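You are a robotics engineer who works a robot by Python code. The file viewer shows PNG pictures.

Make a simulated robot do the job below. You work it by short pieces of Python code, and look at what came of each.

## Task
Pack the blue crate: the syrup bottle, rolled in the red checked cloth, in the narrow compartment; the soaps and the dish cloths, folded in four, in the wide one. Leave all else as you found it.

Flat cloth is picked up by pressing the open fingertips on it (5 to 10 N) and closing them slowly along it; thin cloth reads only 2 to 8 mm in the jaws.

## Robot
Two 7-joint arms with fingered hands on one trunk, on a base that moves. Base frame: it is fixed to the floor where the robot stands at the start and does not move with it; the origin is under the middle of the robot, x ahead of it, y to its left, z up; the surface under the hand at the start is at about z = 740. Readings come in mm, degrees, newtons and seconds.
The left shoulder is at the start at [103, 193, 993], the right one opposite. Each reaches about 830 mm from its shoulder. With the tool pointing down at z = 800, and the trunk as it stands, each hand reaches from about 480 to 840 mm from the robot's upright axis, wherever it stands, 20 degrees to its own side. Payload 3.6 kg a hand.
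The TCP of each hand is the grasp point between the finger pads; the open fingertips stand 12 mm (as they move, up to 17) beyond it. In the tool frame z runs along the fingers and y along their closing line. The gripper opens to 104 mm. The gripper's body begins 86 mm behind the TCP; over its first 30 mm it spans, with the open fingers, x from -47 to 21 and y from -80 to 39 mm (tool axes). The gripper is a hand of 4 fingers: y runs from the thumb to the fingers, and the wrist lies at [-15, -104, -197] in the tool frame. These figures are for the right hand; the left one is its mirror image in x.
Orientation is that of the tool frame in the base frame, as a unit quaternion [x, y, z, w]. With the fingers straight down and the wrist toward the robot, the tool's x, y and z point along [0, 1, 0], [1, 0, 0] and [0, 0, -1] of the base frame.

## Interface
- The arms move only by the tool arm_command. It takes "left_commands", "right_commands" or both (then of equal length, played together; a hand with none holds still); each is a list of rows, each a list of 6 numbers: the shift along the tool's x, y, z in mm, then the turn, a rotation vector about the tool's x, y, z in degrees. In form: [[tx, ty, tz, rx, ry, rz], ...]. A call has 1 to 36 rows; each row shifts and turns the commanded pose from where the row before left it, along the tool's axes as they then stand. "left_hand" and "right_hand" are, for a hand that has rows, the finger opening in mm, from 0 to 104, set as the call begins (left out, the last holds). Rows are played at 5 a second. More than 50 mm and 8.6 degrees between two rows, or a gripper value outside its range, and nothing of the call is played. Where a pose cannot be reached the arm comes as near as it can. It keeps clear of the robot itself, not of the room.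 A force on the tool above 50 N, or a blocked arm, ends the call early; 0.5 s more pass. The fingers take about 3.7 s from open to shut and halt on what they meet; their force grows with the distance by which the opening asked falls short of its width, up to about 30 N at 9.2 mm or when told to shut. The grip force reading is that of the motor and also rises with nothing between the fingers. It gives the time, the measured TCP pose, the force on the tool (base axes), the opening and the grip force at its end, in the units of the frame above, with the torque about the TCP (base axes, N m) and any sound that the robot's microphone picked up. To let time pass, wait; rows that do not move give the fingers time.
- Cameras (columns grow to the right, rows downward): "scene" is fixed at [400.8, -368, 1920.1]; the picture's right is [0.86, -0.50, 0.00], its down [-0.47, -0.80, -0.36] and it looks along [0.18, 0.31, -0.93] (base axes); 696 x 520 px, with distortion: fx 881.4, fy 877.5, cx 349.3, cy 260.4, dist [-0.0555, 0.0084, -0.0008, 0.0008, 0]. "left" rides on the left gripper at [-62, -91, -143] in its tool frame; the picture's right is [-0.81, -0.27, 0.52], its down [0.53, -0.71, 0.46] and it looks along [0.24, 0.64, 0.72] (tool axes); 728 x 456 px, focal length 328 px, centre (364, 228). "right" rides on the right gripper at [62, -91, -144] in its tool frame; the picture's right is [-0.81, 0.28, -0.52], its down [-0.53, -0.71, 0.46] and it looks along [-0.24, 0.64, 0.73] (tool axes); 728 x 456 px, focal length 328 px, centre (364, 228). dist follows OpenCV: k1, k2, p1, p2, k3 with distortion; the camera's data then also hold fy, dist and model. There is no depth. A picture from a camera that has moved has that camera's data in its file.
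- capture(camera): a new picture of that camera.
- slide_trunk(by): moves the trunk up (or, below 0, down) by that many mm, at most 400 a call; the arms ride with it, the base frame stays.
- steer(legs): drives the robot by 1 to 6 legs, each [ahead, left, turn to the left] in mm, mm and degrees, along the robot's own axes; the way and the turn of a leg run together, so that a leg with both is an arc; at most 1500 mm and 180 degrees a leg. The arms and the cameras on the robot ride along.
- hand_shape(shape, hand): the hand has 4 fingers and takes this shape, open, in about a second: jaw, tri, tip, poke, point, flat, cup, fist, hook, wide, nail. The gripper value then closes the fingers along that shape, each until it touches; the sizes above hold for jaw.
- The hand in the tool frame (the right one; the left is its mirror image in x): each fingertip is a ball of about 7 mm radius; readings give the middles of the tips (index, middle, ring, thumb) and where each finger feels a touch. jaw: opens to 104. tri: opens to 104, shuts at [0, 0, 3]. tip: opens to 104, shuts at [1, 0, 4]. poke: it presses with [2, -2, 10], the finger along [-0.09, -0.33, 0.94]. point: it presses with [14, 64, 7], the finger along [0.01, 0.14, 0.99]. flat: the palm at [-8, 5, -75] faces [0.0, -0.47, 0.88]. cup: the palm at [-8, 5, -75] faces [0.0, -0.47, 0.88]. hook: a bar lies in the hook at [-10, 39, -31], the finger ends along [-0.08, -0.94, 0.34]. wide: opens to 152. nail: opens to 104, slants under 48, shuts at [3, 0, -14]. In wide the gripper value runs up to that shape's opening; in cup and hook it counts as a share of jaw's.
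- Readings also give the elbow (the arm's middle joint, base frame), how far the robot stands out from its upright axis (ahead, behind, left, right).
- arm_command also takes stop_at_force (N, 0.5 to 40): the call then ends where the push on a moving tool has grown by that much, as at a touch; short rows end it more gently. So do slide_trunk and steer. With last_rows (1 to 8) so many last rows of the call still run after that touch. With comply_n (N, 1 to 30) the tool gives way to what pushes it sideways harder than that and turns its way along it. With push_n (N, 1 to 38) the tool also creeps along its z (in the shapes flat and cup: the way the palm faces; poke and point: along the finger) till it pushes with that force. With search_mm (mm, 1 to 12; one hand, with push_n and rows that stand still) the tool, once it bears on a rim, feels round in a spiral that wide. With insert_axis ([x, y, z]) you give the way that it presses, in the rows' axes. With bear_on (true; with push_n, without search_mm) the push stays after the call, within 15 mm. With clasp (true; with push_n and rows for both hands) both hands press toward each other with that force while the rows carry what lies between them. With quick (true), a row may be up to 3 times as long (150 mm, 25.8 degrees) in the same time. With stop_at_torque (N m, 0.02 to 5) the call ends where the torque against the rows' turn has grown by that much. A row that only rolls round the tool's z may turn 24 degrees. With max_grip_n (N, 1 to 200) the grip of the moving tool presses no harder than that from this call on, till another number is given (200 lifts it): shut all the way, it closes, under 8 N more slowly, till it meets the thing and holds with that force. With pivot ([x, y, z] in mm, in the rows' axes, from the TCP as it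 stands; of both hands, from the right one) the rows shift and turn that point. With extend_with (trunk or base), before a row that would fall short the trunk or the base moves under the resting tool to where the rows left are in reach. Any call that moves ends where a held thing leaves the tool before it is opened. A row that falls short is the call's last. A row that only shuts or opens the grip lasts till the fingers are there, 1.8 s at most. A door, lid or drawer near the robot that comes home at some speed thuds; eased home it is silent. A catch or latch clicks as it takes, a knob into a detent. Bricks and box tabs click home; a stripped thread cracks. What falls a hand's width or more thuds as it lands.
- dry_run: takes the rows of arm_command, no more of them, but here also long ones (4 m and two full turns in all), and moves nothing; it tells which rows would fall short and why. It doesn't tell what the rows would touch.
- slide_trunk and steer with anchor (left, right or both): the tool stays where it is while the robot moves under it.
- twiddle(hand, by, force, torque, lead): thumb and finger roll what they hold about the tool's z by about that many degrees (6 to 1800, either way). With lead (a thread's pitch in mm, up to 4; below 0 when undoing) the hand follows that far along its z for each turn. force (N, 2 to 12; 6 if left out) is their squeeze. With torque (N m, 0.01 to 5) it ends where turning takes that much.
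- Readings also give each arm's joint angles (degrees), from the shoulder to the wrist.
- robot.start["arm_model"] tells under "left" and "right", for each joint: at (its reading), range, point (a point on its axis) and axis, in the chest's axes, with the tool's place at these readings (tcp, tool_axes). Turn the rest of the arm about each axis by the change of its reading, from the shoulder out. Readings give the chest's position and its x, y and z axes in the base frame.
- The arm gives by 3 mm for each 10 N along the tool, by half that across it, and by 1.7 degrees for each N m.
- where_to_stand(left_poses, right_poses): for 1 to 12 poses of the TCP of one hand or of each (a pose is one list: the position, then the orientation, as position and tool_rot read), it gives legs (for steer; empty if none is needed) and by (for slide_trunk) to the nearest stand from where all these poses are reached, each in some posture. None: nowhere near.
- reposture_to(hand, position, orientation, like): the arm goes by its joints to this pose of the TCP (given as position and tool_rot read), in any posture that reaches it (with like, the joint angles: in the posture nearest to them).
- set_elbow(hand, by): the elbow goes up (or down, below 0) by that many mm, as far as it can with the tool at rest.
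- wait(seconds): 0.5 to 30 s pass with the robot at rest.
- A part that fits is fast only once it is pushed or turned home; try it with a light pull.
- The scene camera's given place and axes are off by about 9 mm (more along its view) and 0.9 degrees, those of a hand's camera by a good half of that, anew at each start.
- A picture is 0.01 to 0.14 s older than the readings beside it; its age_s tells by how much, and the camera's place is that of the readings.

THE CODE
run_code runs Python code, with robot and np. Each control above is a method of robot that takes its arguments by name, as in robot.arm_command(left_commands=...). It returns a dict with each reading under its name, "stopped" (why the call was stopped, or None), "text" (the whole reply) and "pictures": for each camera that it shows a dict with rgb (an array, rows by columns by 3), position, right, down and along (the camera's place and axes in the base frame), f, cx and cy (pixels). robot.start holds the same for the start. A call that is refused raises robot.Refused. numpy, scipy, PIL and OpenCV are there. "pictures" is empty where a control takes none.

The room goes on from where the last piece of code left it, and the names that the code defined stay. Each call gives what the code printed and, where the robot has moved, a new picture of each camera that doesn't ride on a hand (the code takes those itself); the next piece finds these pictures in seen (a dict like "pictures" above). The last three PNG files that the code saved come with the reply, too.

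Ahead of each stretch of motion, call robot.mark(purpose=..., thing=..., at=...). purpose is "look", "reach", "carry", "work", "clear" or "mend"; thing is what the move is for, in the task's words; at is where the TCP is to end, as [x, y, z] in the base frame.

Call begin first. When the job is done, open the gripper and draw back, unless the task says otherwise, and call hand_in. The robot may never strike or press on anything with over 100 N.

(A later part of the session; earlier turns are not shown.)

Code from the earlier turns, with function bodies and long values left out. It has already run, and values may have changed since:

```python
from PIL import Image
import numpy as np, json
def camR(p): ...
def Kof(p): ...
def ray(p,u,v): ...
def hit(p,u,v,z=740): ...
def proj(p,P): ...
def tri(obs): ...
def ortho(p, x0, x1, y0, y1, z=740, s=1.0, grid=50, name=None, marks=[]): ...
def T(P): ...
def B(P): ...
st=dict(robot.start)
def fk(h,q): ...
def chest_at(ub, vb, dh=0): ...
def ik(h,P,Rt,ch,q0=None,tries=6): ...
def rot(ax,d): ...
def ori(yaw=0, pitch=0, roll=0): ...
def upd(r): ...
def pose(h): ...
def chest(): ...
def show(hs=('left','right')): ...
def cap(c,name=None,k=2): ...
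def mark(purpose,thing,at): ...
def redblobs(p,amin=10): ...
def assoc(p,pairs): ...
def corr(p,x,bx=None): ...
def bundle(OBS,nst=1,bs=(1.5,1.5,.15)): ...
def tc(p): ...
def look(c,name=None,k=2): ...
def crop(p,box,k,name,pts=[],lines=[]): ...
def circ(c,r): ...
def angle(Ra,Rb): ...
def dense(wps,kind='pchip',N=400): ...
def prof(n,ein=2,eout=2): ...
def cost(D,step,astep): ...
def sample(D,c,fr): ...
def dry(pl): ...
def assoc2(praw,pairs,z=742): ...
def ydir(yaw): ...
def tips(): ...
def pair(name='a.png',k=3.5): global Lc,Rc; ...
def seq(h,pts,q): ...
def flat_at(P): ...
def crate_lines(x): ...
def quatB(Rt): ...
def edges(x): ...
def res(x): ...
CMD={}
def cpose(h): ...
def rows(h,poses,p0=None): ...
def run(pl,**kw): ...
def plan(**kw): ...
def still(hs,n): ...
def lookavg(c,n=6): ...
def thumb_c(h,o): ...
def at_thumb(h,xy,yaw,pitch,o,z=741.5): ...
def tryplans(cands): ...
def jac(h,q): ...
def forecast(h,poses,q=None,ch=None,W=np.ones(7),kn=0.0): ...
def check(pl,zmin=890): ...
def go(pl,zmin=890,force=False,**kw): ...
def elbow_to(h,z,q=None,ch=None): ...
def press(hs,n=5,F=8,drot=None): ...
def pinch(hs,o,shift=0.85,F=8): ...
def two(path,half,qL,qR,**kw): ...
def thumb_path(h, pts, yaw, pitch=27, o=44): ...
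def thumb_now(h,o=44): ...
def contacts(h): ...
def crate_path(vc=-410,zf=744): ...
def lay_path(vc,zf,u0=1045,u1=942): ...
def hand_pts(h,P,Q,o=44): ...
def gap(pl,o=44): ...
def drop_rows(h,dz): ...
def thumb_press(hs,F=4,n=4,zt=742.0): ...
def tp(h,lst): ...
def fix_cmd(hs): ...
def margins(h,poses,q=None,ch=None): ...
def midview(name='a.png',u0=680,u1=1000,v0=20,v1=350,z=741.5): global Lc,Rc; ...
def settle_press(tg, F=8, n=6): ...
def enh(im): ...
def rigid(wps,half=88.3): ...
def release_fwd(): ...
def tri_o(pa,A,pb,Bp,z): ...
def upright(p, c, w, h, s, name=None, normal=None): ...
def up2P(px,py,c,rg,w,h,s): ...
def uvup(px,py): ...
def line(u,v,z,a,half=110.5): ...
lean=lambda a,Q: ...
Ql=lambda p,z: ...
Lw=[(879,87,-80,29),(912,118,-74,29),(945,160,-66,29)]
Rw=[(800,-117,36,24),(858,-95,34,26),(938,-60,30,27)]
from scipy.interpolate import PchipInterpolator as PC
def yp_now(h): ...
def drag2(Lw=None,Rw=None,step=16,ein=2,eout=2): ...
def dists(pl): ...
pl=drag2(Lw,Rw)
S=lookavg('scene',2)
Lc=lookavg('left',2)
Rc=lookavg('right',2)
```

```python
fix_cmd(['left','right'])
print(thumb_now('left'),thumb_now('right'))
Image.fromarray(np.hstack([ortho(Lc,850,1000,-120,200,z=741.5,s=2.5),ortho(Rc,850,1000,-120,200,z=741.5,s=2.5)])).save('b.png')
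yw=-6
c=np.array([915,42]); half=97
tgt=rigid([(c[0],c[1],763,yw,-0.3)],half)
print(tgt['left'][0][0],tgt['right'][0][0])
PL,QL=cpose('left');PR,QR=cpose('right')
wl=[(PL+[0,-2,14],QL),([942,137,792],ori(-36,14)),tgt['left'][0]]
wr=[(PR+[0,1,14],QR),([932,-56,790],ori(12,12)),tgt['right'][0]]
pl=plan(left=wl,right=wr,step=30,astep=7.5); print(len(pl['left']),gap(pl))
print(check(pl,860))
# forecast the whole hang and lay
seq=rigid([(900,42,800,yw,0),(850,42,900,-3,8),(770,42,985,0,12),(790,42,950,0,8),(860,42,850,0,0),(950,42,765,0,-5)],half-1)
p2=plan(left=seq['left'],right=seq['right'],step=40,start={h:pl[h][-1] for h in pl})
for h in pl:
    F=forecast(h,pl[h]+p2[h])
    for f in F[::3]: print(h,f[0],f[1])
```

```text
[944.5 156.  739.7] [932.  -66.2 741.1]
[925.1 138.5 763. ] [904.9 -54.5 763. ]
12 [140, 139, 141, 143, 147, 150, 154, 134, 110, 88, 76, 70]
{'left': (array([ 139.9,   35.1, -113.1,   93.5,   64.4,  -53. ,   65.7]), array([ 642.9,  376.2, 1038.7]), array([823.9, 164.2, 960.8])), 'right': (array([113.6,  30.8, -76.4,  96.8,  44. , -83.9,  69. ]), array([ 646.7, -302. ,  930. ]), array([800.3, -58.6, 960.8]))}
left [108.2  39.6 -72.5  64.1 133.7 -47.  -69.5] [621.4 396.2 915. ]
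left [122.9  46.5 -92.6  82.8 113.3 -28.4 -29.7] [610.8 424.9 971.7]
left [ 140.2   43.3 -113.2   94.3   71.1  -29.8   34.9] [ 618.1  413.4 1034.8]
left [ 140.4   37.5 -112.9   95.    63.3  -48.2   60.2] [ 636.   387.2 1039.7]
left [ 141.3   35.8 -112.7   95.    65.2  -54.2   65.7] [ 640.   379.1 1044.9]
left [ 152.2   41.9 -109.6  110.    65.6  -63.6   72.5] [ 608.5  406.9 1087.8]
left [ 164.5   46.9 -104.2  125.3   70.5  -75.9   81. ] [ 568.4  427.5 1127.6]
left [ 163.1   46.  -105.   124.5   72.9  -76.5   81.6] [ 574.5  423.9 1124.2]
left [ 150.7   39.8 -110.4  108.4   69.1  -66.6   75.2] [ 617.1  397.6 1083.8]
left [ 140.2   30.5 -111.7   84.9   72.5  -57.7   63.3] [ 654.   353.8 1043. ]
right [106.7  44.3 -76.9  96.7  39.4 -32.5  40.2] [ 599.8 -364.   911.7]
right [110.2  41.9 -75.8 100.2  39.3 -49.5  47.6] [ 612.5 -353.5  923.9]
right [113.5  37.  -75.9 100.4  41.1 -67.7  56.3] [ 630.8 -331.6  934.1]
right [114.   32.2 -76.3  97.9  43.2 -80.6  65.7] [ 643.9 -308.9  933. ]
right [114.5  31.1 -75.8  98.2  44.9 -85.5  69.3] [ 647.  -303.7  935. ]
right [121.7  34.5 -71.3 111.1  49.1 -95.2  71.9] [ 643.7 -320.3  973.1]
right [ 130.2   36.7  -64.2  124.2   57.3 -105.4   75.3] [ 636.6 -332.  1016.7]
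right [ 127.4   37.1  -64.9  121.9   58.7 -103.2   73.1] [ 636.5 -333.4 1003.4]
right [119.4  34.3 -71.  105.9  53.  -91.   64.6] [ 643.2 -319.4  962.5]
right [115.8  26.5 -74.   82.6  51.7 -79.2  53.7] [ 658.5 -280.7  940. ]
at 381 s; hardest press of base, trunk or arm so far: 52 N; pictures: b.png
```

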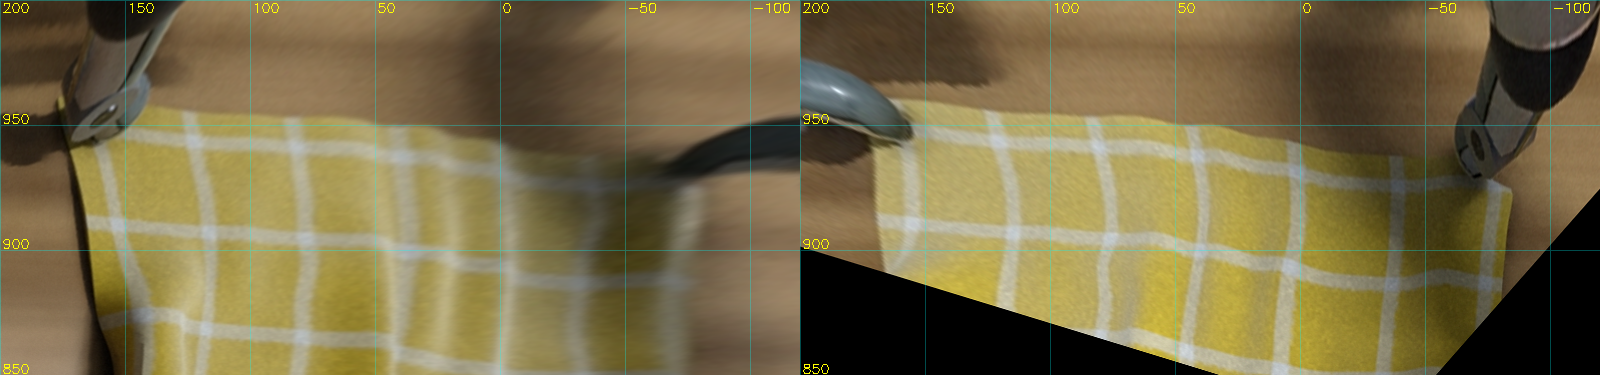

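```python
tgt=rigid([(915.5,43,763,yw,-0.3)],95.5)
wl=[(PL+[0,-2,14],QL),([942,137,792],ori(-36,14)),tgt['left'][0]]
wr=[(PR+[0,1,14],QR),([932,-56,790],ori(12,12)),tgt['right'][0]]
pl=plan(left=wl,right=wr,step=30,astep=7)
mark('mend','yellow dish cloth',tgt['right'][0][0])
go(pl,zmin=860,lh=36,rh=36)
midview('a.png',700,1000,-120,210); tips()
```

```text
>> left joints allow a turn about the tool's z of: [100.0, -110.0] | right joints allow a turn about the tool's z of: [100.0, -120.0] | hardest press of base, trunk or arm so far: 52 N | stops so far: 1
t 384.3 stopped None base [269.6, -51.3, -17.0] chest [ 359.3   28.2 1006.1]
  left [925.4 141.3 757.2] z [  -1.    1. -100.] y [ 99. -10.  -1.] F [ 0.1  0.  -0.1] open 33.2 grip 0.1 q [ 139.1   35.4 -112.6   93.7   63.3  -53.6   65.9] elb [ 644.7  378.  1034. ]
  right [906.2 -52.2 761.5] z [  -1.   -0. -100.] y [ 99. -11.  -1.] F [-0.2  0.1 -0.3] open 33.2 grip 0.1 q [113.1  30.3 -75.6  96.6  43.4 -84.6  68.9] elb [ 648.9 -299.4  926. ]
   forecast left [ 139.9   35.  -113.2   93.4   64.4  -53.    65.7] [ 643.2  375.6 1038.9]
   forecast right [113.6  30.4 -76.5  96.5  43.9 -84.   69.1] [ 647.8 -299.7  930. ]
left mid [924.4 142.7 753.8]
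right mid [905.9 -52.9 758.1]
[[-5.7, 24.6, 4.0], [11.3, 24.6, 3.8], [27.4, 25.8, -0.1], [-0.4, -26.8, 2.9]] [[7.1, 25.5, 4.4], [-10.6, 24.7, 4.2], [-27.4, 25.3, 0.8], [0.4, -25.5, 2.6]]
at 384 s; hardest press of base, trunk or arm so far: 52 N; pictures: scene, a.png
```

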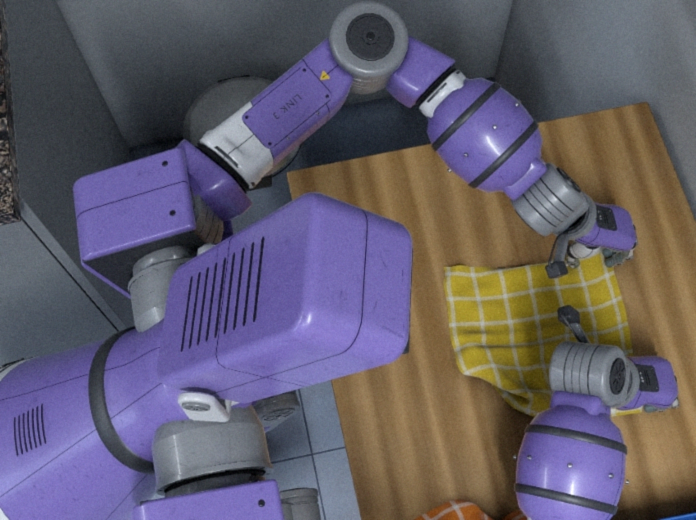

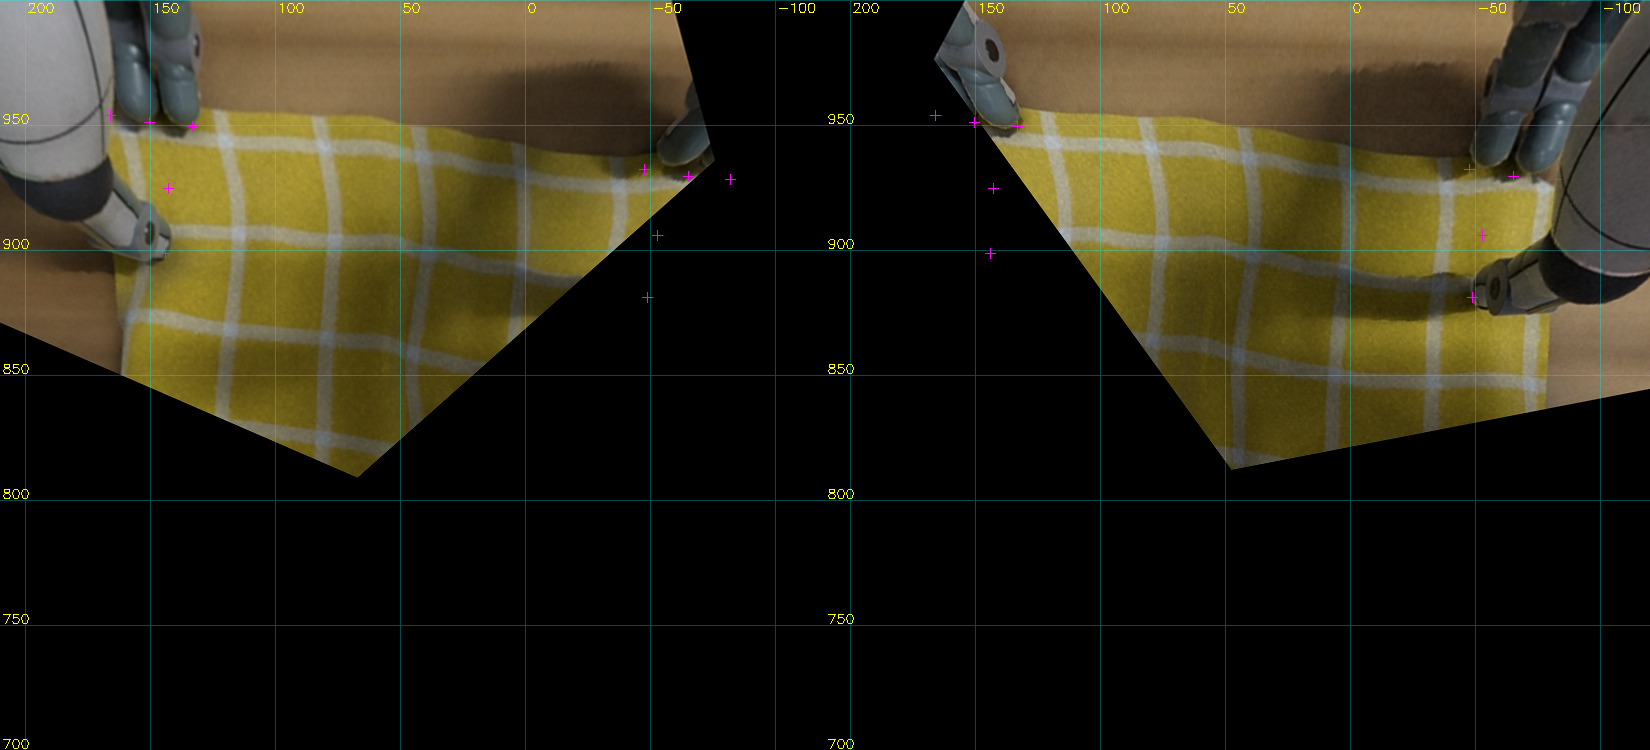

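```python
CMD.clear()
go({'left':[([924,137,757.5],ori(-6,-0.3))],'right':[([903,-47,758.5],ori(-6,-0.3))]},zmin=860)
press(['left','right'],n=6,F=8); tips()
print([ (h,st[h+'_wrist_torque'] if h+'_wrist_torque' in st else None, st[h+'_touch']) for h in ('left','right')])
midview('a.png',800,1000,-120,210)
```

```text
>> left joints allow a turn about the tool's z of: [100.0, -110.0] | right joints allow a turn about the tool's z of: [100.0, -120.0] | hardest press of base, trunk or arm so far: 52 N | stops so far: 1
t 385.6 stopped None base [269.6, -51.3, -17.0] chest [ 359.3   28.1 1006. ]
  left [923.1 136.2 756.9] z [  -1.   -0. -100.] y [ 99. -10.  -1.] F [-0.2  0.1 -0.2] open 33.2 grip 0.2 q [ 138.9   35.2 -112.3   94.1   63.2  -53.7   66.6] elb [ 644.9  377.  1033. ]
  right [904.  -47.2 759. ] z [  -1.   -0. -100.] y [ 99. -11.  -1.] F [-0.2 -0.1  0. ] open 33.2 grip 0.2 q [112.8  29.7 -75.8  96.8  42.9 -84.9  69.5] elb [ 649.9 -295.9  924. ]
   forecast left [ 139.    35.3 -112.4   94.1   63.1  -53.5   66.4] [ 644.7  377.1 1033.4]
   forecast right [112.7  29.9 -75.9  97.1  42.9 -84.7  69.7] [ 649.2 -297.   924.3]
t 387.3 stopped None base [269.5, -51.3, -17.0] chest [ 358.2   28.  1006.2]
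  left [923.9 135.8 752.2] z [   0.   -1. -100.] y [ 99. -10.   0.] F [-1.2  0.1  7.3] open 38.2 grip 5.1 q [ 138.1   35.2 -112.2   94.    61.8  -53.1   67.3] elb [ 644.9  377.  1029. ]
  right [904.3 -47.2 752.4] z [   0.    0. -100.] y [ 99. -10.   0.] F [-0.5 -1.6  7.4] open 35.3 grip 0.0 q [111.8  29.8 -76.   96.7  41.8 -83.7  69.5] elb [ 648.  -296.5  920. ]
[[-5.5, 24.2, 4.3], [10.5, 25.9, 3.3], [27.4, 25.8, -0.1], [0.3, -26.4, 2.2]] [[7.1, 25.5, 4.4], [-10.6, 24.7, 4.2], [-27.4, 25.3, 0.8], [0.4, -25.5, 2.6]]
[('left', None, [None, None, None, [-3.4, -33.1, 11.9]]), ('right', None, [None, None, None, [4.0, -30.7, 11.9]])]
left mid [923.3 137.3 749.2]
right mid [904.  -47.8 748.9]
at 387 s; hardest press of base, trunk or arm so far: 52 N; pictures: scene, a.png
```

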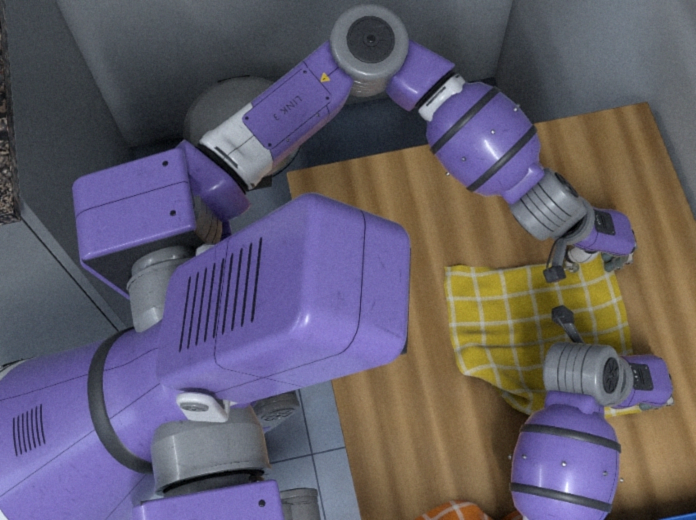

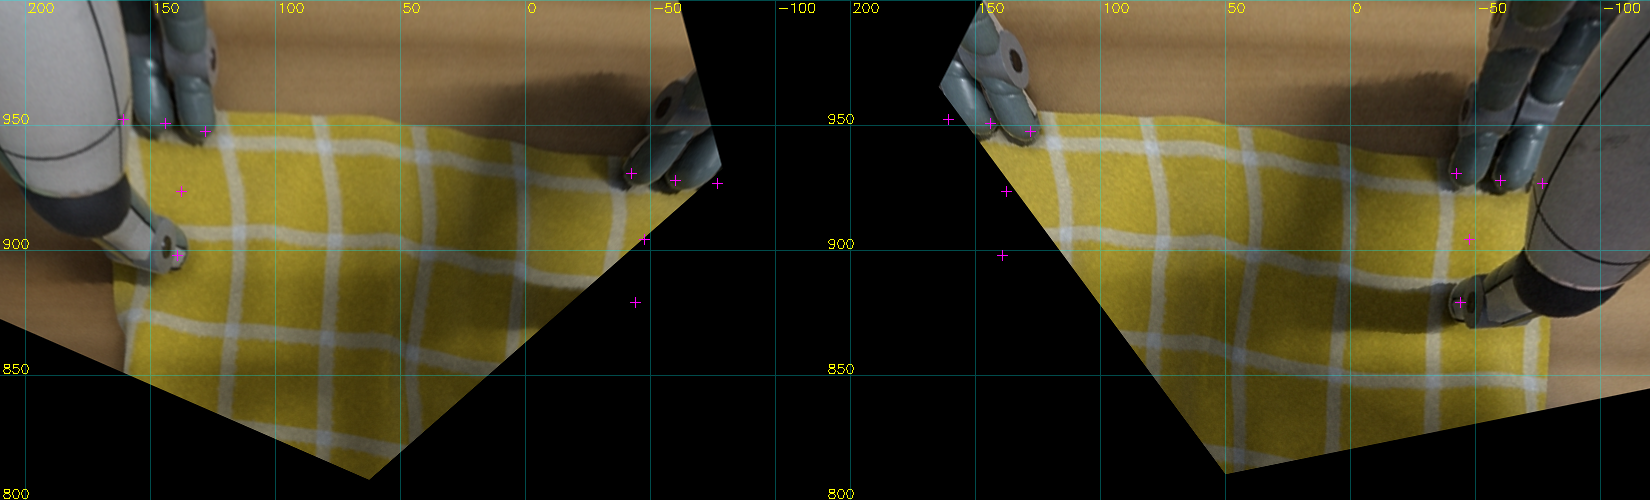

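```python
print([k for k in st if 'left' in k])
pinch(['left','right'],36,shift=0,F=8)
Lc=lookavg('left',2);Rc=lookavg('right',2)
Image.fromarray(np.hstack([Lc['rgb'],Rc['rgb']])).save('c.png')
```

```text
['left_position', 'left_tool_rot', 'left_wrist_force', 'left_ft_torque', 'left_opening', 'left_grip_force', 'left_shape', 'left_fingertips', 'left_joint angles', 'left_elbow', 'trunk travel left (down, up)', "left joints allow a turn about the tool's z of", 'left_mean force', 'left_touch', 'stopped in row 7 (left hand)', 'stopped in row 6 (left hand)', 'stopped in row 4 (left hand)']
t 391.3 stopped None base [269.5, -51.3, -17.0] chest [ 358.    28.1 1006.2]
  left [923.6 136.  752.3] z [  -0.   -1. -100.] y [ 99. -10.  -0.] F [-1.4  0.2  7.9] open 2.3 grip 29.9 q [ 137.9   35.3 -112.    93.8   62.1  -53.1   67. ] elb [ 644.9  377.  1028. ]
  right [903.7 -46.2 752.3] z [   0.    0. -100.] y [100. -10.   0.] F [-2.1 -0.6  7.8] open 0.0 grip 30.4 q [111.7  29.8 -75.8  96.7  42.  -83.7  69.3] elb [ 648.  -296.5  919. ]
[[-8.0, 7.7, 3.4], [11.5, 6.9, 3.3], [26.9, 2.4, 1.1], [0.8, 1.6, -0.6]] [[5.6, 4.0, 4.0], [-11.9, 2.1, 1.5], [-28.6, 0.1, -0.2], [0.2, -7.9, 2.7]]
at 391 s; hardest press of base, trunk or arm so far: 52 N; pictures: scene, c.png
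```

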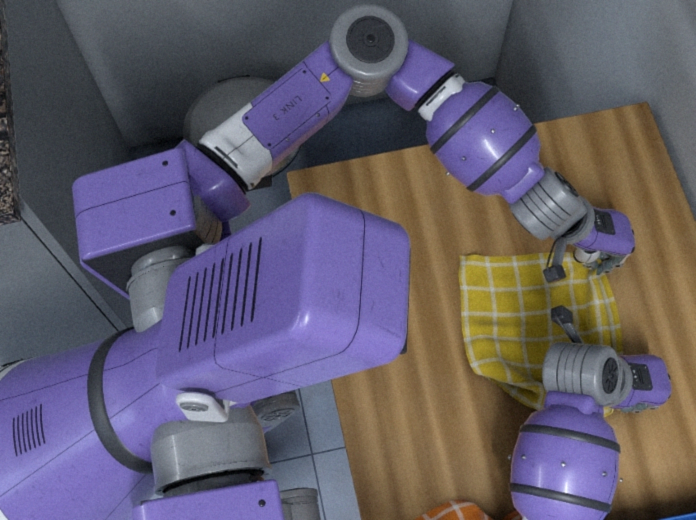

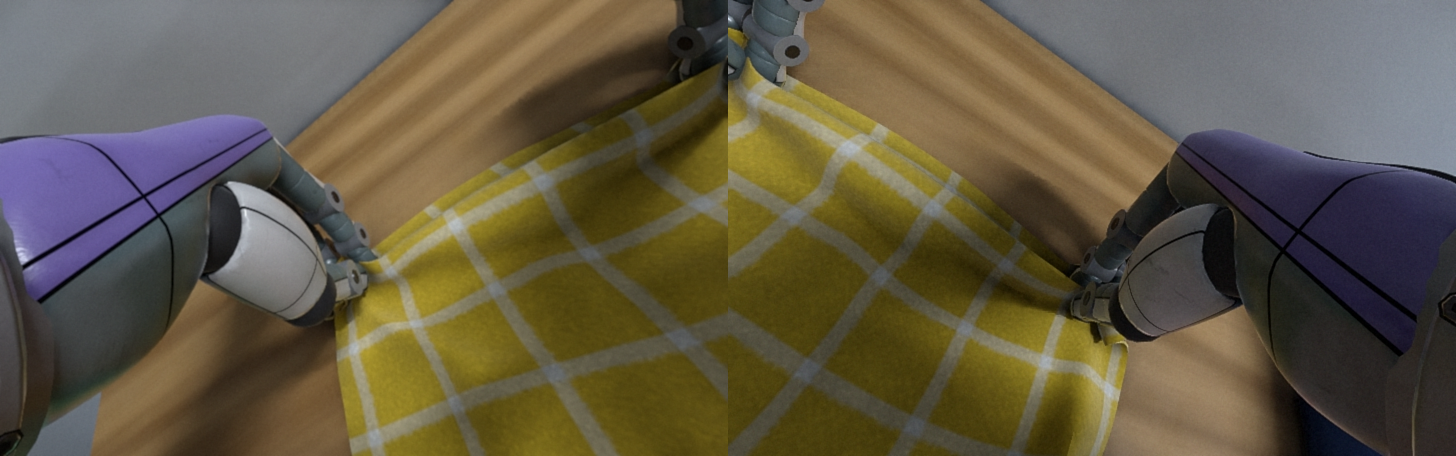

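```python
fix_cmd(['left','right'])
seq=rigid([(910,45,785,-6,0),(868,47,890,-3,6),(810,50,998,0,16)],90.5)
pl=plan(**seq,step=32); print(len(pl['left']))
mark('mend','yellow dish cloth',pl['right'][-1][0])
go(pl,zmin=860)
S=lookavg('scene',2);Lc=lookavg('left',2);Rc=lookavg('right',2)
Image.fromarray(np.hstack([Lc['rgb'],Rc['rgb']])).save('c.png')
crop(S,(380,200,696,480),3,'a.png');
```

```text
11
Traceback (most recent call last):
  File "code171", line 5, in <module>
    go(pl,zmin=860)
    ~~^^^^^^^^^^^^^
  File "code62", line 12, in go
    info={} if force else check(pl,zmin)
                          ~~~~~^^^^^^^^^
  File "code62", line 9, in check
    raise RuntimeError(f'{h} forecast: margins {mg} elbow zmin {E[:,2].min():.0f} j2max {Qs[:,1].max():.0f} end {F[-1]}')
RuntimeError: left forecast: margins [ 2.3 58.4 35.3 19.5 93.4 35.9 91.5] elbow zmin 1033 j2max 47 end (array([ 167.7,   47. , -100.5,  124.5,   70.6,  -79.1,   80.5]), array([ 559.9,  428. , 1138.5]), array([ 655.2,  155.4, 1158.8]))
at 391 s; hardest press of base, trunk or arm so far: 52 N; pictures: none, as the robot has not moved
```

```python
for u,p in [(810,25),(830,25),(830,35),(850,30)]:
    seq=rigid([(910,45,785,-6,0),(875,47,890,-3,p*0.45),(u,50,998,0,p)],90.5)
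    pl=plan(**seq,step=32)
    print(u,p,[(forecast(h,pl[h])[-1][0],forecast(h,pl[h])[-1][1]) for h in pl])
```

```text
810 25 [(array([ 166.5,   48.8, -101.1,  131.7,   58.6,  -80.1,   87.6]), array([ 557.9,  435.3, 1130.2])), (array([ 132.3,   35.2,  -63.9,  128.6,   46. , -105.5,   75.7]), array([ 640.2, -324.5, 1025.9]))]
830 25 [(array([ 165.2,   47.8, -101.8,  127.9,   57.4,  -78. ,   85.7]), array([ 564.2,  431.2, 1127.9])), (array([ 131.8,   35. ,  -64.7,  124.8,   44.5, -102.4,   73.4]), array([ 641.1, -323.4, 1023.6]))]
830 35 [(array([ 162.4,   49.2, -103. ,  134.9,   42.5,  -80.9,   92.9]), array([ 566.2,  437.1, 1115.2])), (array([ 129.9,   36.8,  -68.2,  131.6,   32.3, -101.3,   76.8]), array([ 637.2, -331.5, 1012.6]))]
850 30 [(array([ 162.7,   47.5, -102.9,  127.6,   49. ,  -76.8,   87.9]), array([ 570.5,  430.4, 1119.8])), (array([130.5,  35.7, -66.9, 124.5,  37.5, -98.6,  73.1]), array([ 640.1, -326.2, 1016.2]))]
at 391 s; hardest press of base, trunk or arm so far: 52 N; pictures: none, as the robot has not moved
```

```python
seq=rigid([(910,45,785,-6,0),(878,47,890,-3,11),(840,50,995,0,24)],90.5)
pl=plan(**seq,step=32); print(len(pl['left']))
mark('mend','yellow dish cloth',pl['right'][-1][0])
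go(pl,zmin=860)
S=lookavg('scene',2);Lc=lookavg('left',2);Rc=lookavg('right',2)
Image.fromarray(np.hstack([Lc['rgb'],Rc['rgb']])).save('c.png')
crop(S,(380,200,696,480),3,'a.png');
```

```text
11
>> left joints allow a turn about the tool's z of: [230.0, -100.0] | right joints allow a turn about the tool's z of: [100.0, -230.0] | hardest press of base, trunk or arm so far: 52 N | stops so far: 1
t 393.9 stopped None base [269.6, -51.3, -17.0] chest [ 359.1   28.1 1006.6]
  left [840.4 140.8 992.8] z [ 40.   0. -92.] y [92. -0. 40.] F [-0.6  0.3 -0.3] open 1.1 grip 30.5 q [150.7  47.9 -86.7 125.6  54.5 -84.8  78.7] elb [ 589.7  431.2 1084. ]
  right [841.  -40.2 992.6] z [ 40.  -0. -92.] y [92. -0. 40.] F [ 0.4  0.1 -0.5] open 0.0 grip 30.1 q [ 131.    34.5  -64.9  122.4   44.2 -101.3   72.2] elb [ 643.9 -320.8 1020. ]
   forecast left [ 164.4   47.  -102.2  125.4   57.8  -76.7   84.4] [ 568.1  428.4 1126.8]
   forecast right [ 131.5   34.7  -65.   122.4   44.6 -100.9   72.1] [ 642.1 -322.  1021.9]
at 394 s; hardest press of base, trunk or arm so far: 52 N; pictures: scene, c.png, a.png
```

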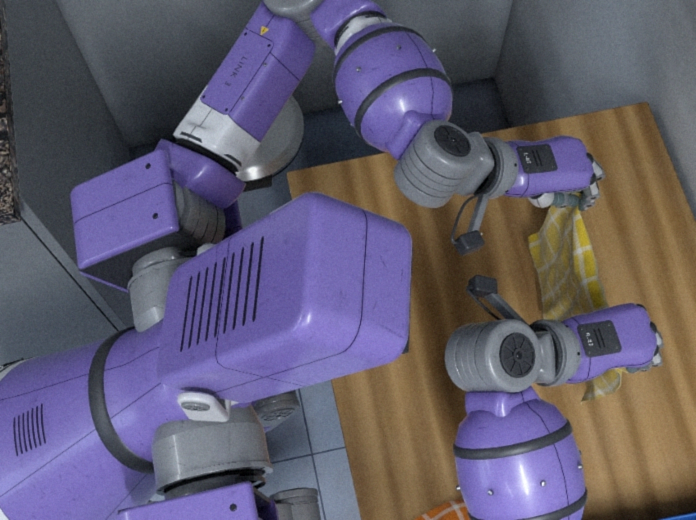

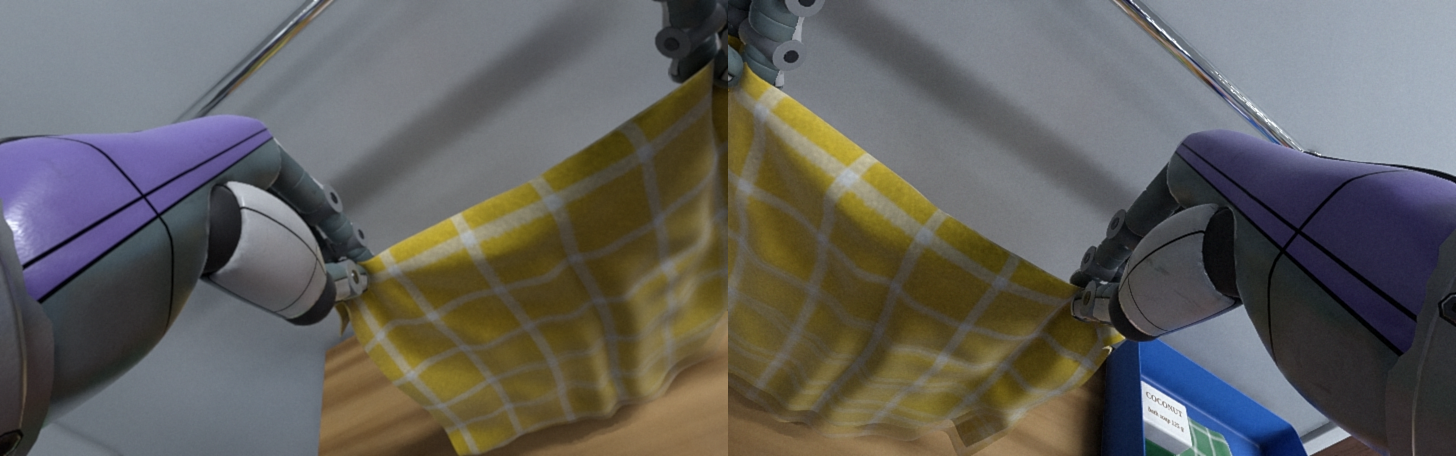

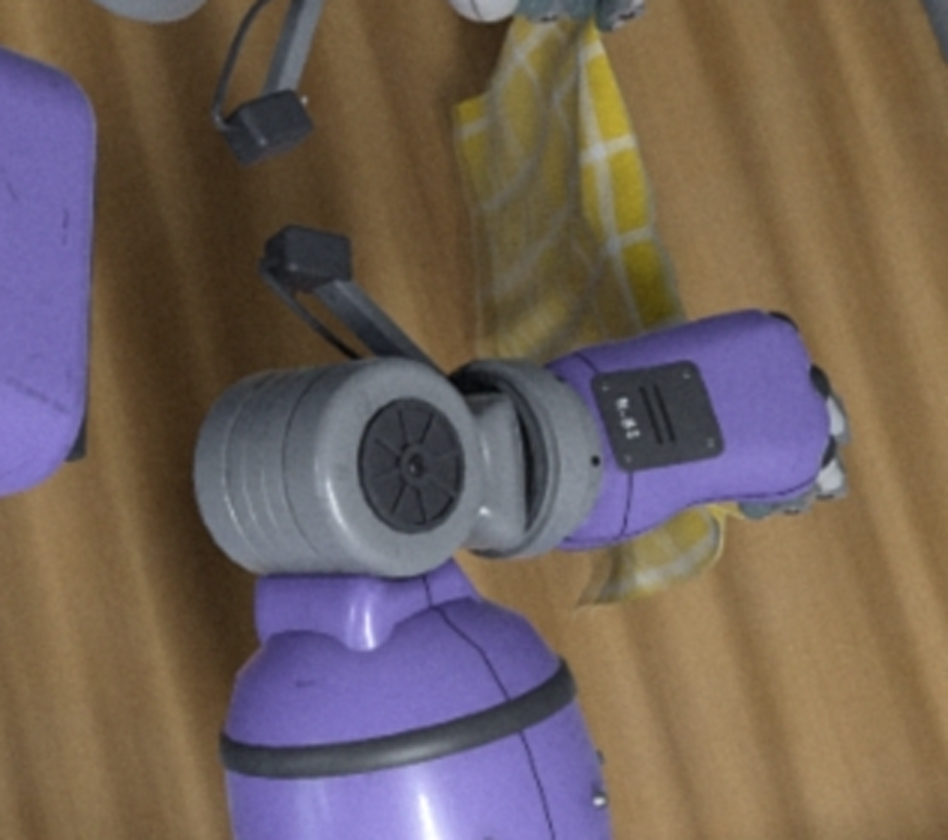

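```python
seq=rigid([(795,50,975,0,20),(792,50,945,0,16),(850,50,872,0,10),(930,50,803,0,6),(990,50,768,0,4),(1015,50,761,0,4)],90)
pl=plan(**seq,step=28); print(len(pl['left']))
for h in pl:
    F=forecast(h,pl[h]); print(h,np.min([f[0][5] for f in F]),F[-1][0],F[-1][1])
mark('mend','yellow dish cloth',pl['right'][-1][0])
go(pl,zmin=860)
S=lookavg('scene',2);Lc=lookavg('left',2);Rc=lookavg('right',2)
Image.fromarray(np.hstack([Lc['rgb'],Rc['rgb']])).save('c.png')
ortho(S,650,1100,-200,280,z=742,s=2,name='a.png');
```

```text
16
left -89.42648869257577 [127.2  26.1 -96.8  69.2  58.5 -55.5  55.8] [669.3 330.2 985.3]
right -107.71790212047586 [115.4  18.2 -74.8  65.4  44.1 -66.3  49.8] [ 672.5 -237.   934.1]
>> left joints allow a turn about the tool's z of: [60.0, -60.0] | right joints allow a turn about the tool's z of: [60.0, -60.0] | hardest press of base, trunk or arm so far: 52 N | stops so far: 1
t 398.3 stopped None base [269.5, -51.3, -17.0] chest [ 359.1   28.1 1006.5]
  left [1014.1  140.2  758.6] z [   6.    1. -100.] y [100.  -1.   6.] F [-0.4 -0.  -0.2] open 0.2 grip 30.3 q [126.3  26.1 -95.5  69.   58.1 -56.1  54.8] elb [669.7 330.2 981. ]
  right [1014.3  -40.6  758. ] z [   6.   -0. -100.] y [100.  -0.   6.] F [-0.   0.4  0.9] open 0.0 grip 29.8 q [118.1  18.7 -80.3  65.1  47.6 -64.2  51.9] elb [ 674.4 -239.3  945. ]
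   forecast left [127.2  26.1 -96.8  69.2  58.5 -55.5  55.8] [669.3 330.2 985.3]
   forecast right [115.4  18.2 -74.8  65.4  44.1 -66.3  49.8] [ 672.5 -237.   934.1]
at 398 s; hardest press of base, trunk or arm so far: 52 N; pictures: scene, c.png, a.png
```

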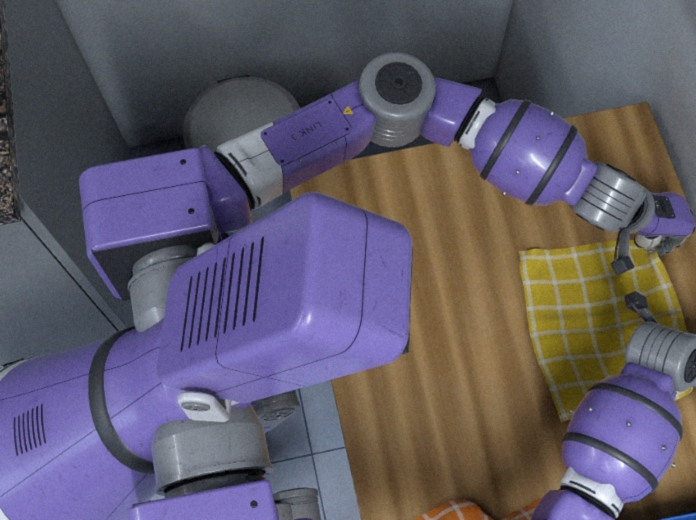

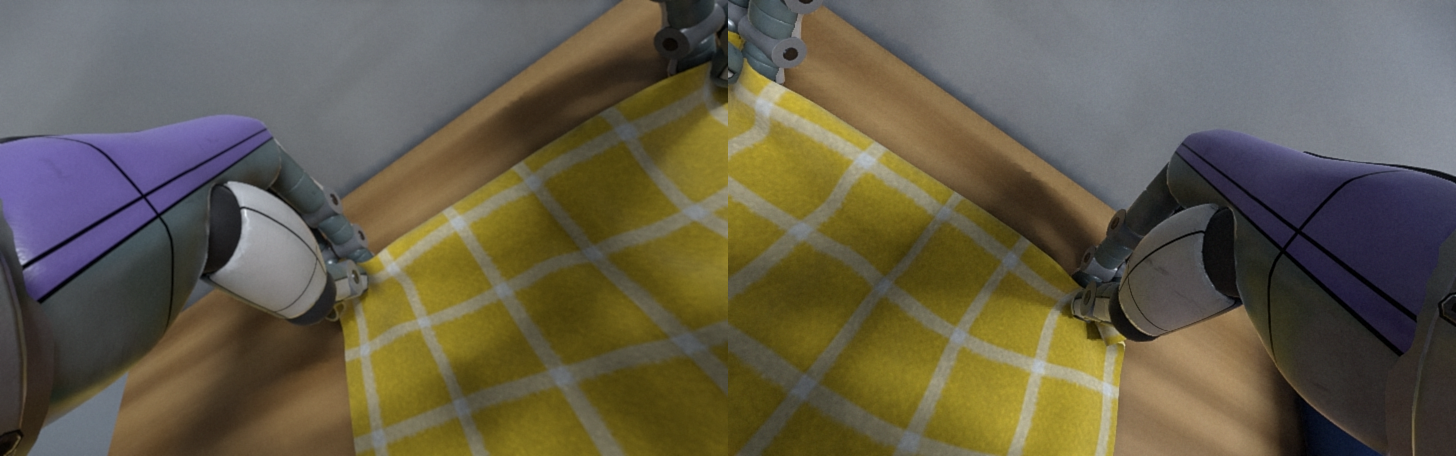

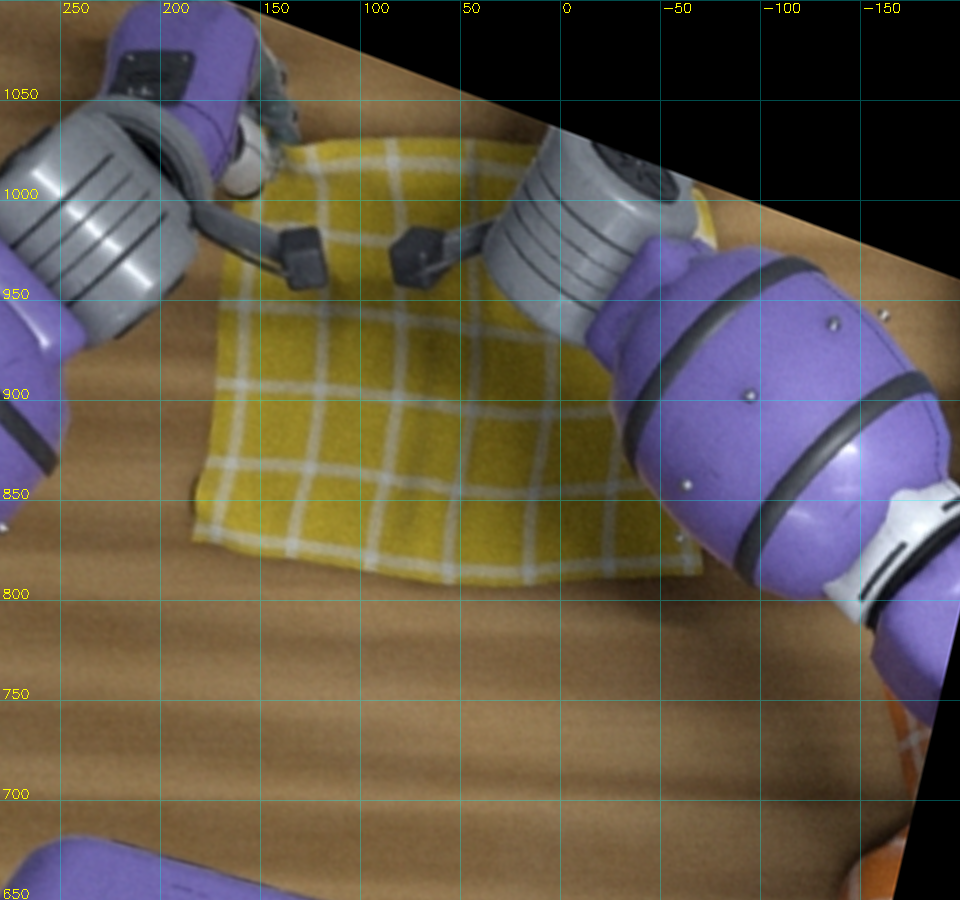

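```python
seq=rigid([(1013,50,785,0,14),(1006,50,792,0,28),(997,50,773,0,30),(992,50,760,0,28)],90)
pl=plan(**seq,step=14,astep=6); print(len(pl['left']))
mark('mend','yellow dish cloth',pl['right'][-1][0])
go(pl,zmin=860)
S=lookavg('scene',2);Lc=lookavg('left',2);Rc=lookavg('right',2)
Image.fromarray(np.hstack([Lc['rgb'],Rc['rgb']])).save('c.png')
ortho(S,750,1100,-150,230,z=742,s=2.5,name='a.png');
```

```text
9
>> left joints allow a turn about the tool's z of: [60.0, -130.0] | right joints allow a turn about the tool's z of: [110.0, -50.0] | hardest press of base, trunk or arm so far: 52 N | stops so far: 1
t 400.6 stopped None base [269.6, -51.3, -17.0] chest [ 358.9   28.1 1007.4]
  left [991.9 140.7 757.4] z [ 47.   0. -88.] y [88. -0. 47.] F [-0.7  0.4  0.5] open 0.0 grip 30.2 q [119.2  36.7 -97.8  94.4  13.7 -57.3  88.7] elb [640.3 381.9 949. ]
  right [991.8 -41.  756.6] z [ 47.  -0. -88.] y [88. -0. 47.] F [ 0.4  0.1 -0.1] open 0.0 grip 29.6 q [109.2  29.3 -83.8  91.3  10.4 -63.1  79.6] elb [ 644.9 -293.3  905. ]
   forecast left [119.3  36.8 -97.3  94.7  13.8 -57.6  88.5] [640.2 382.7 948.8]
   forecast right [110.   29.4 -84.2  91.7  10.7 -63.1  79.9] [ 645.5 -294.1  907.3]
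at 401 s; hardest press of base, trunk or arm so far: 52 N; pictures: scene, c.png, a.png
```

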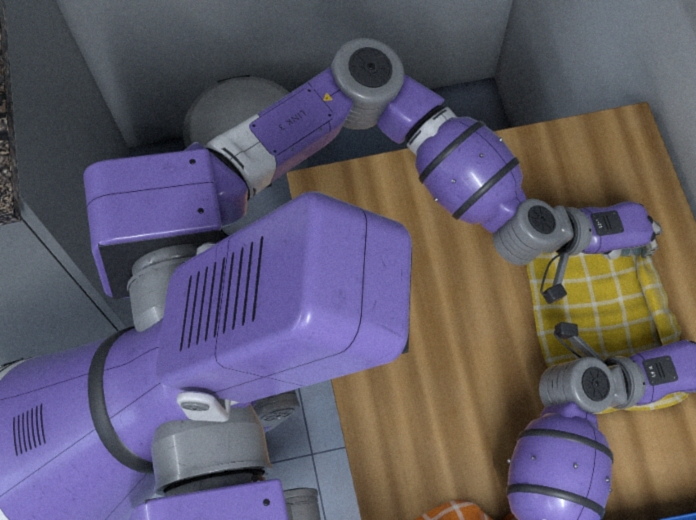

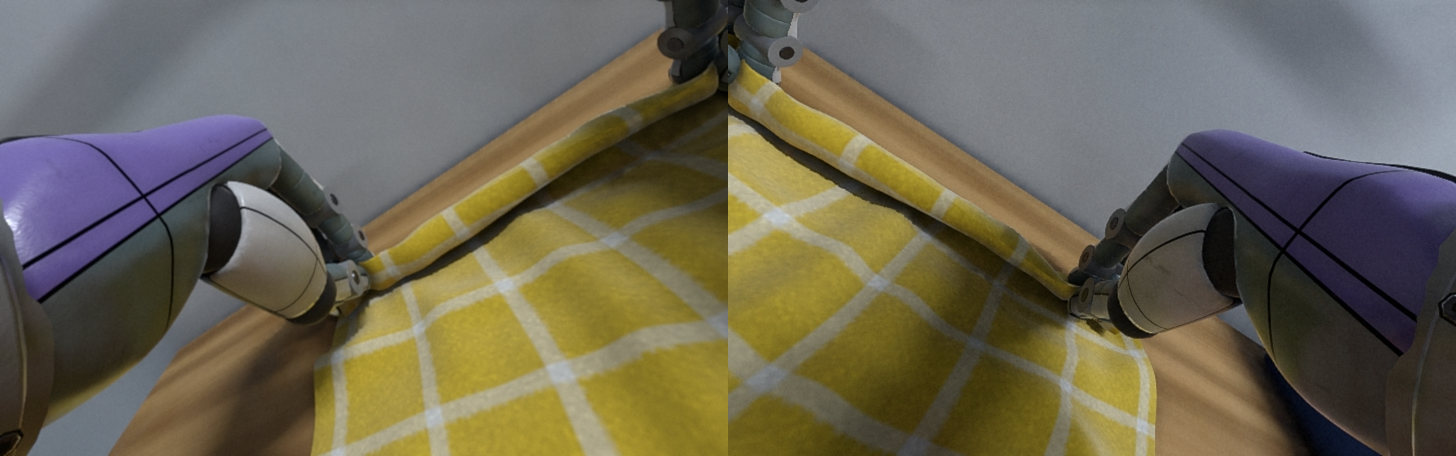

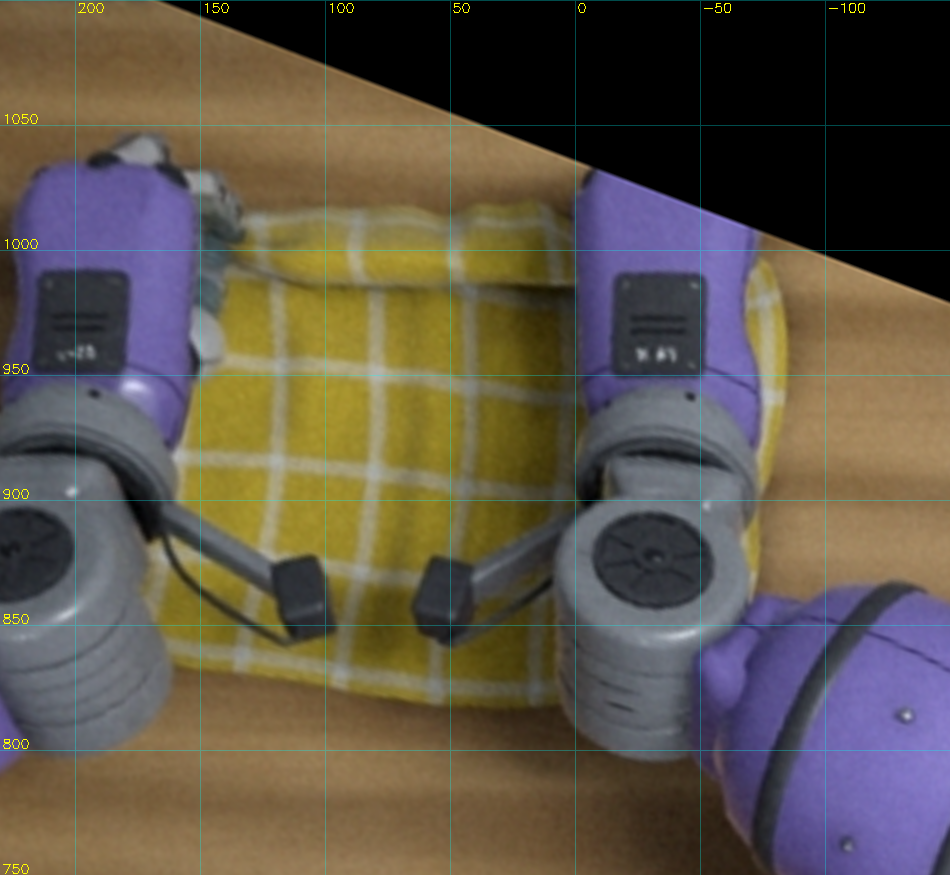

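```python
seq=rigid([(1005,50,761,0,27),(1020,50,762,0,24)],89.5)
pl=plan(**seq,step=10,astep=6); print(len(pl['left']))
mark('mend','yellow dish cloth',pl['right'][-1][0])
go(pl,zmin=860)
S=lookavg('scene',2);Lc=lookavg('left',2);Rc=lookavg('right',2)
Image.fromarray(np.hstack([Lc['rgb'],Rc['rgb']])).save('c.png')
ortho(S,750,1100,-150,230,z=742,s=2.5,name='a.png');
```

```text
5
>> left joints allow a turn about the tool's z of: [50.0, -100.0] | right joints allow a turn about the tool's z of: [90.0, -40.0] | hardest press of base, trunk or arm so far: 52 N | stops so far: 1
t 402.0 stopped None base [269.6, -51.3, -17.0] chest [ 359.    28.1 1007. ]
  left [1019.9  140.   759.5] z [ 40.   0. -91.] y [91. -1. 40.] F [-0.8  0.4 -0.1] open 0.0 grip 29.8 q [122.2  32.6 -98.7  84.6  23.4 -52.   82.5] elb [653.4 362.9 961. ]
  right [1020.4  -40.8  759.1] z [ 40.  -0. -92.] y [92. -0. 40.] F [ 0.4 -0.1 -0.2] open 0.0 grip 30.1 q [111.8  25.4 -82.6  81.2  18.7 -58.8  73.1] elb [ 656.8 -273.9  915. ]
   forecast left [121.8  32.6 -97.9  84.7  23.4 -52.4  82.3] [652.8 362.8 960.2]
   forecast right [112.4  25.5 -83.2  81.5  18.8 -58.7  73.5] [ 656.7 -274.2  918.2]
at 402 s; hardest press of base, trunk or arm so far: 52 N; pictures: scene, c.png, a.png
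```

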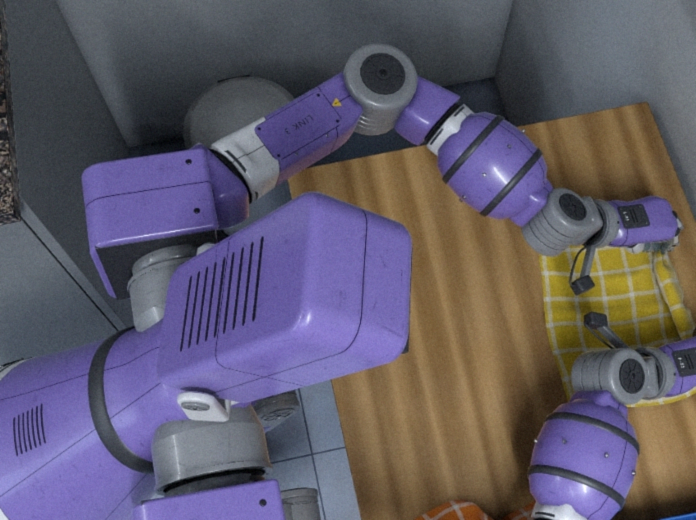

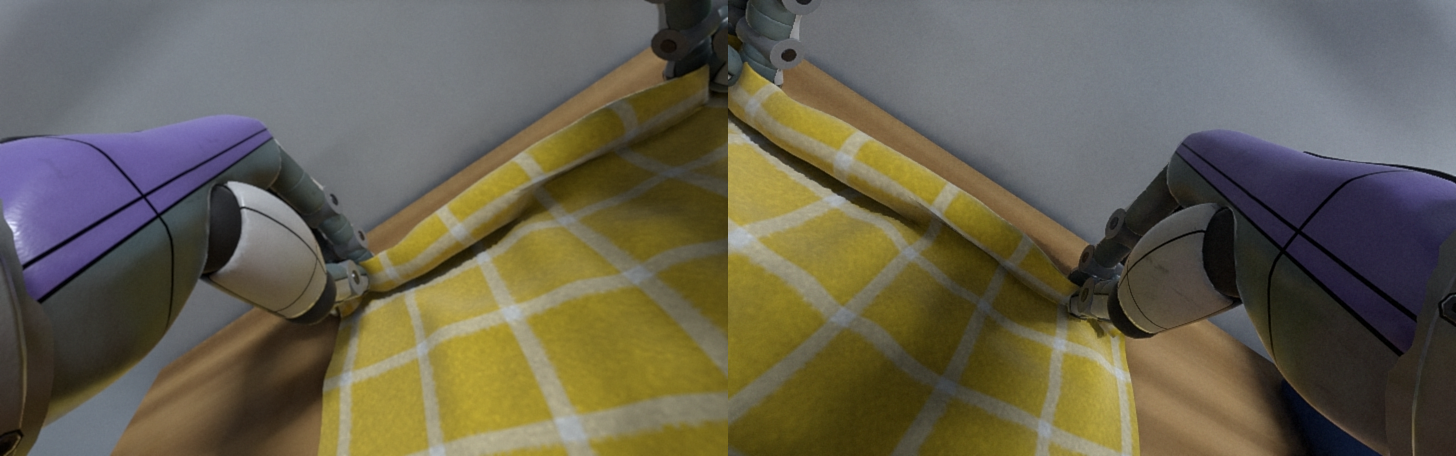

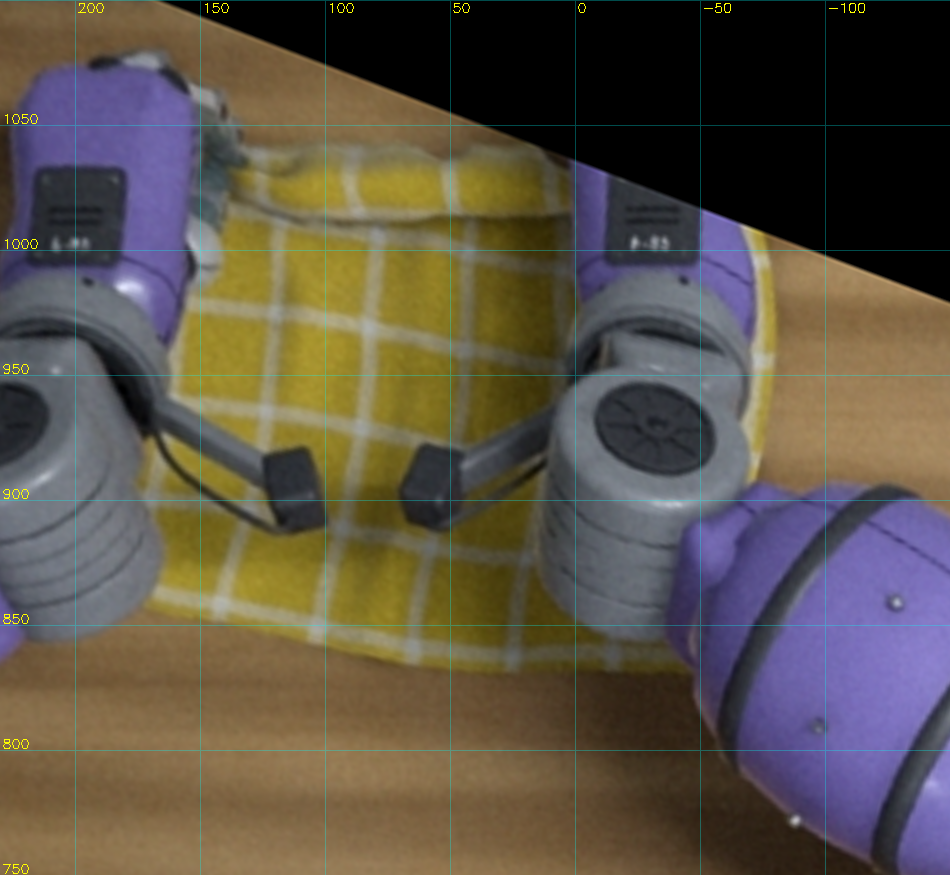

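```python
seq=rigid([(1019,50,763,0,19),(1017,50,770,0,13),(1000,52,800,-2,8),(965,54,805,-4,3)],89)
pl=plan(**seq,n=11,ein=5); print([np.round(x[0]) for x in pl['right']])
mark('clear','yellow dish cloth',pl['right'][-1][0])
go(pl,zmin=860,lh=44,rh=44)
S=lookavg('scene',2);Lc=lookavg('left',2);Rc=lookavg('right',2)
Image.fromarray(np.hstack([Lc['rgb'],Rc['rgb']])).save('c.png')
ortho(S,750,1100,-150,230,z=742,s=2.5,name='b.png'); midview('a.png',780,1110,-120,210)
```

```text
[array([1020.,  -39.,  762.]), array([1020.,  -39.,  762.]), array([1019.,  -39.,  763.]), array([1019.,  -39.,  763.]), array([1018.,  -39.,  766.]), array([1016.,  -39.,  773.]), array([1008.,  -38.,  789.]), array([995., -37., 801.]), array([977., -36., 804.]), array([965., -35., 805.]), array([959., -35., 805.])]
>> left joints allow a turn about the tool's z of: [80.0, -80.0] | right joints allow a turn about the tool's z of: [80.0, -100.0] | hardest press of base, trunk or arm so far: 52 N | stops so far: 1
t 404.6 stopped None base [269.6, -51.3, -17.0] chest [ 359.2   28.1 1006.8]
  left [971.3 143.  802.1] z [   5.    0. -100.] y [100.  -7.   5.] F [ 0.   0.  -0.3] open 45.4 grip 0.0 q [132.8  33.7 -97.2  84.2  61.5 -60.1  56.5] elb [ 652.   367.7 1012.9]
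  right [959.2 -35.5 801.1] z [   5.   -1. -100.] y [100.  -7.   5.] F [ 0.  -0.1 -0.2] open 44.5 grip 0.1 q [121.6  24.4 -80.3  83.5  47.8 -77.8  64.1] elb [ 667.7 -268.5  965. ]
   forecast left [133.2  33.7 -97.4  84.   62.3 -60.1  56.2] [ 651.6  368.  1014.9]
   forecast right [121.   24.4 -78.8  83.9  47.1 -78.4  63.4] [ 667.3 -269.1  963.2]
left mid [970.7 144.8 799.1]
right mid [958.7 -36.6 797.4]
at 405 s; hardest press of base, trunk or arm so far: 52 N; pictures: scene, c.png, b.png, a.png
```

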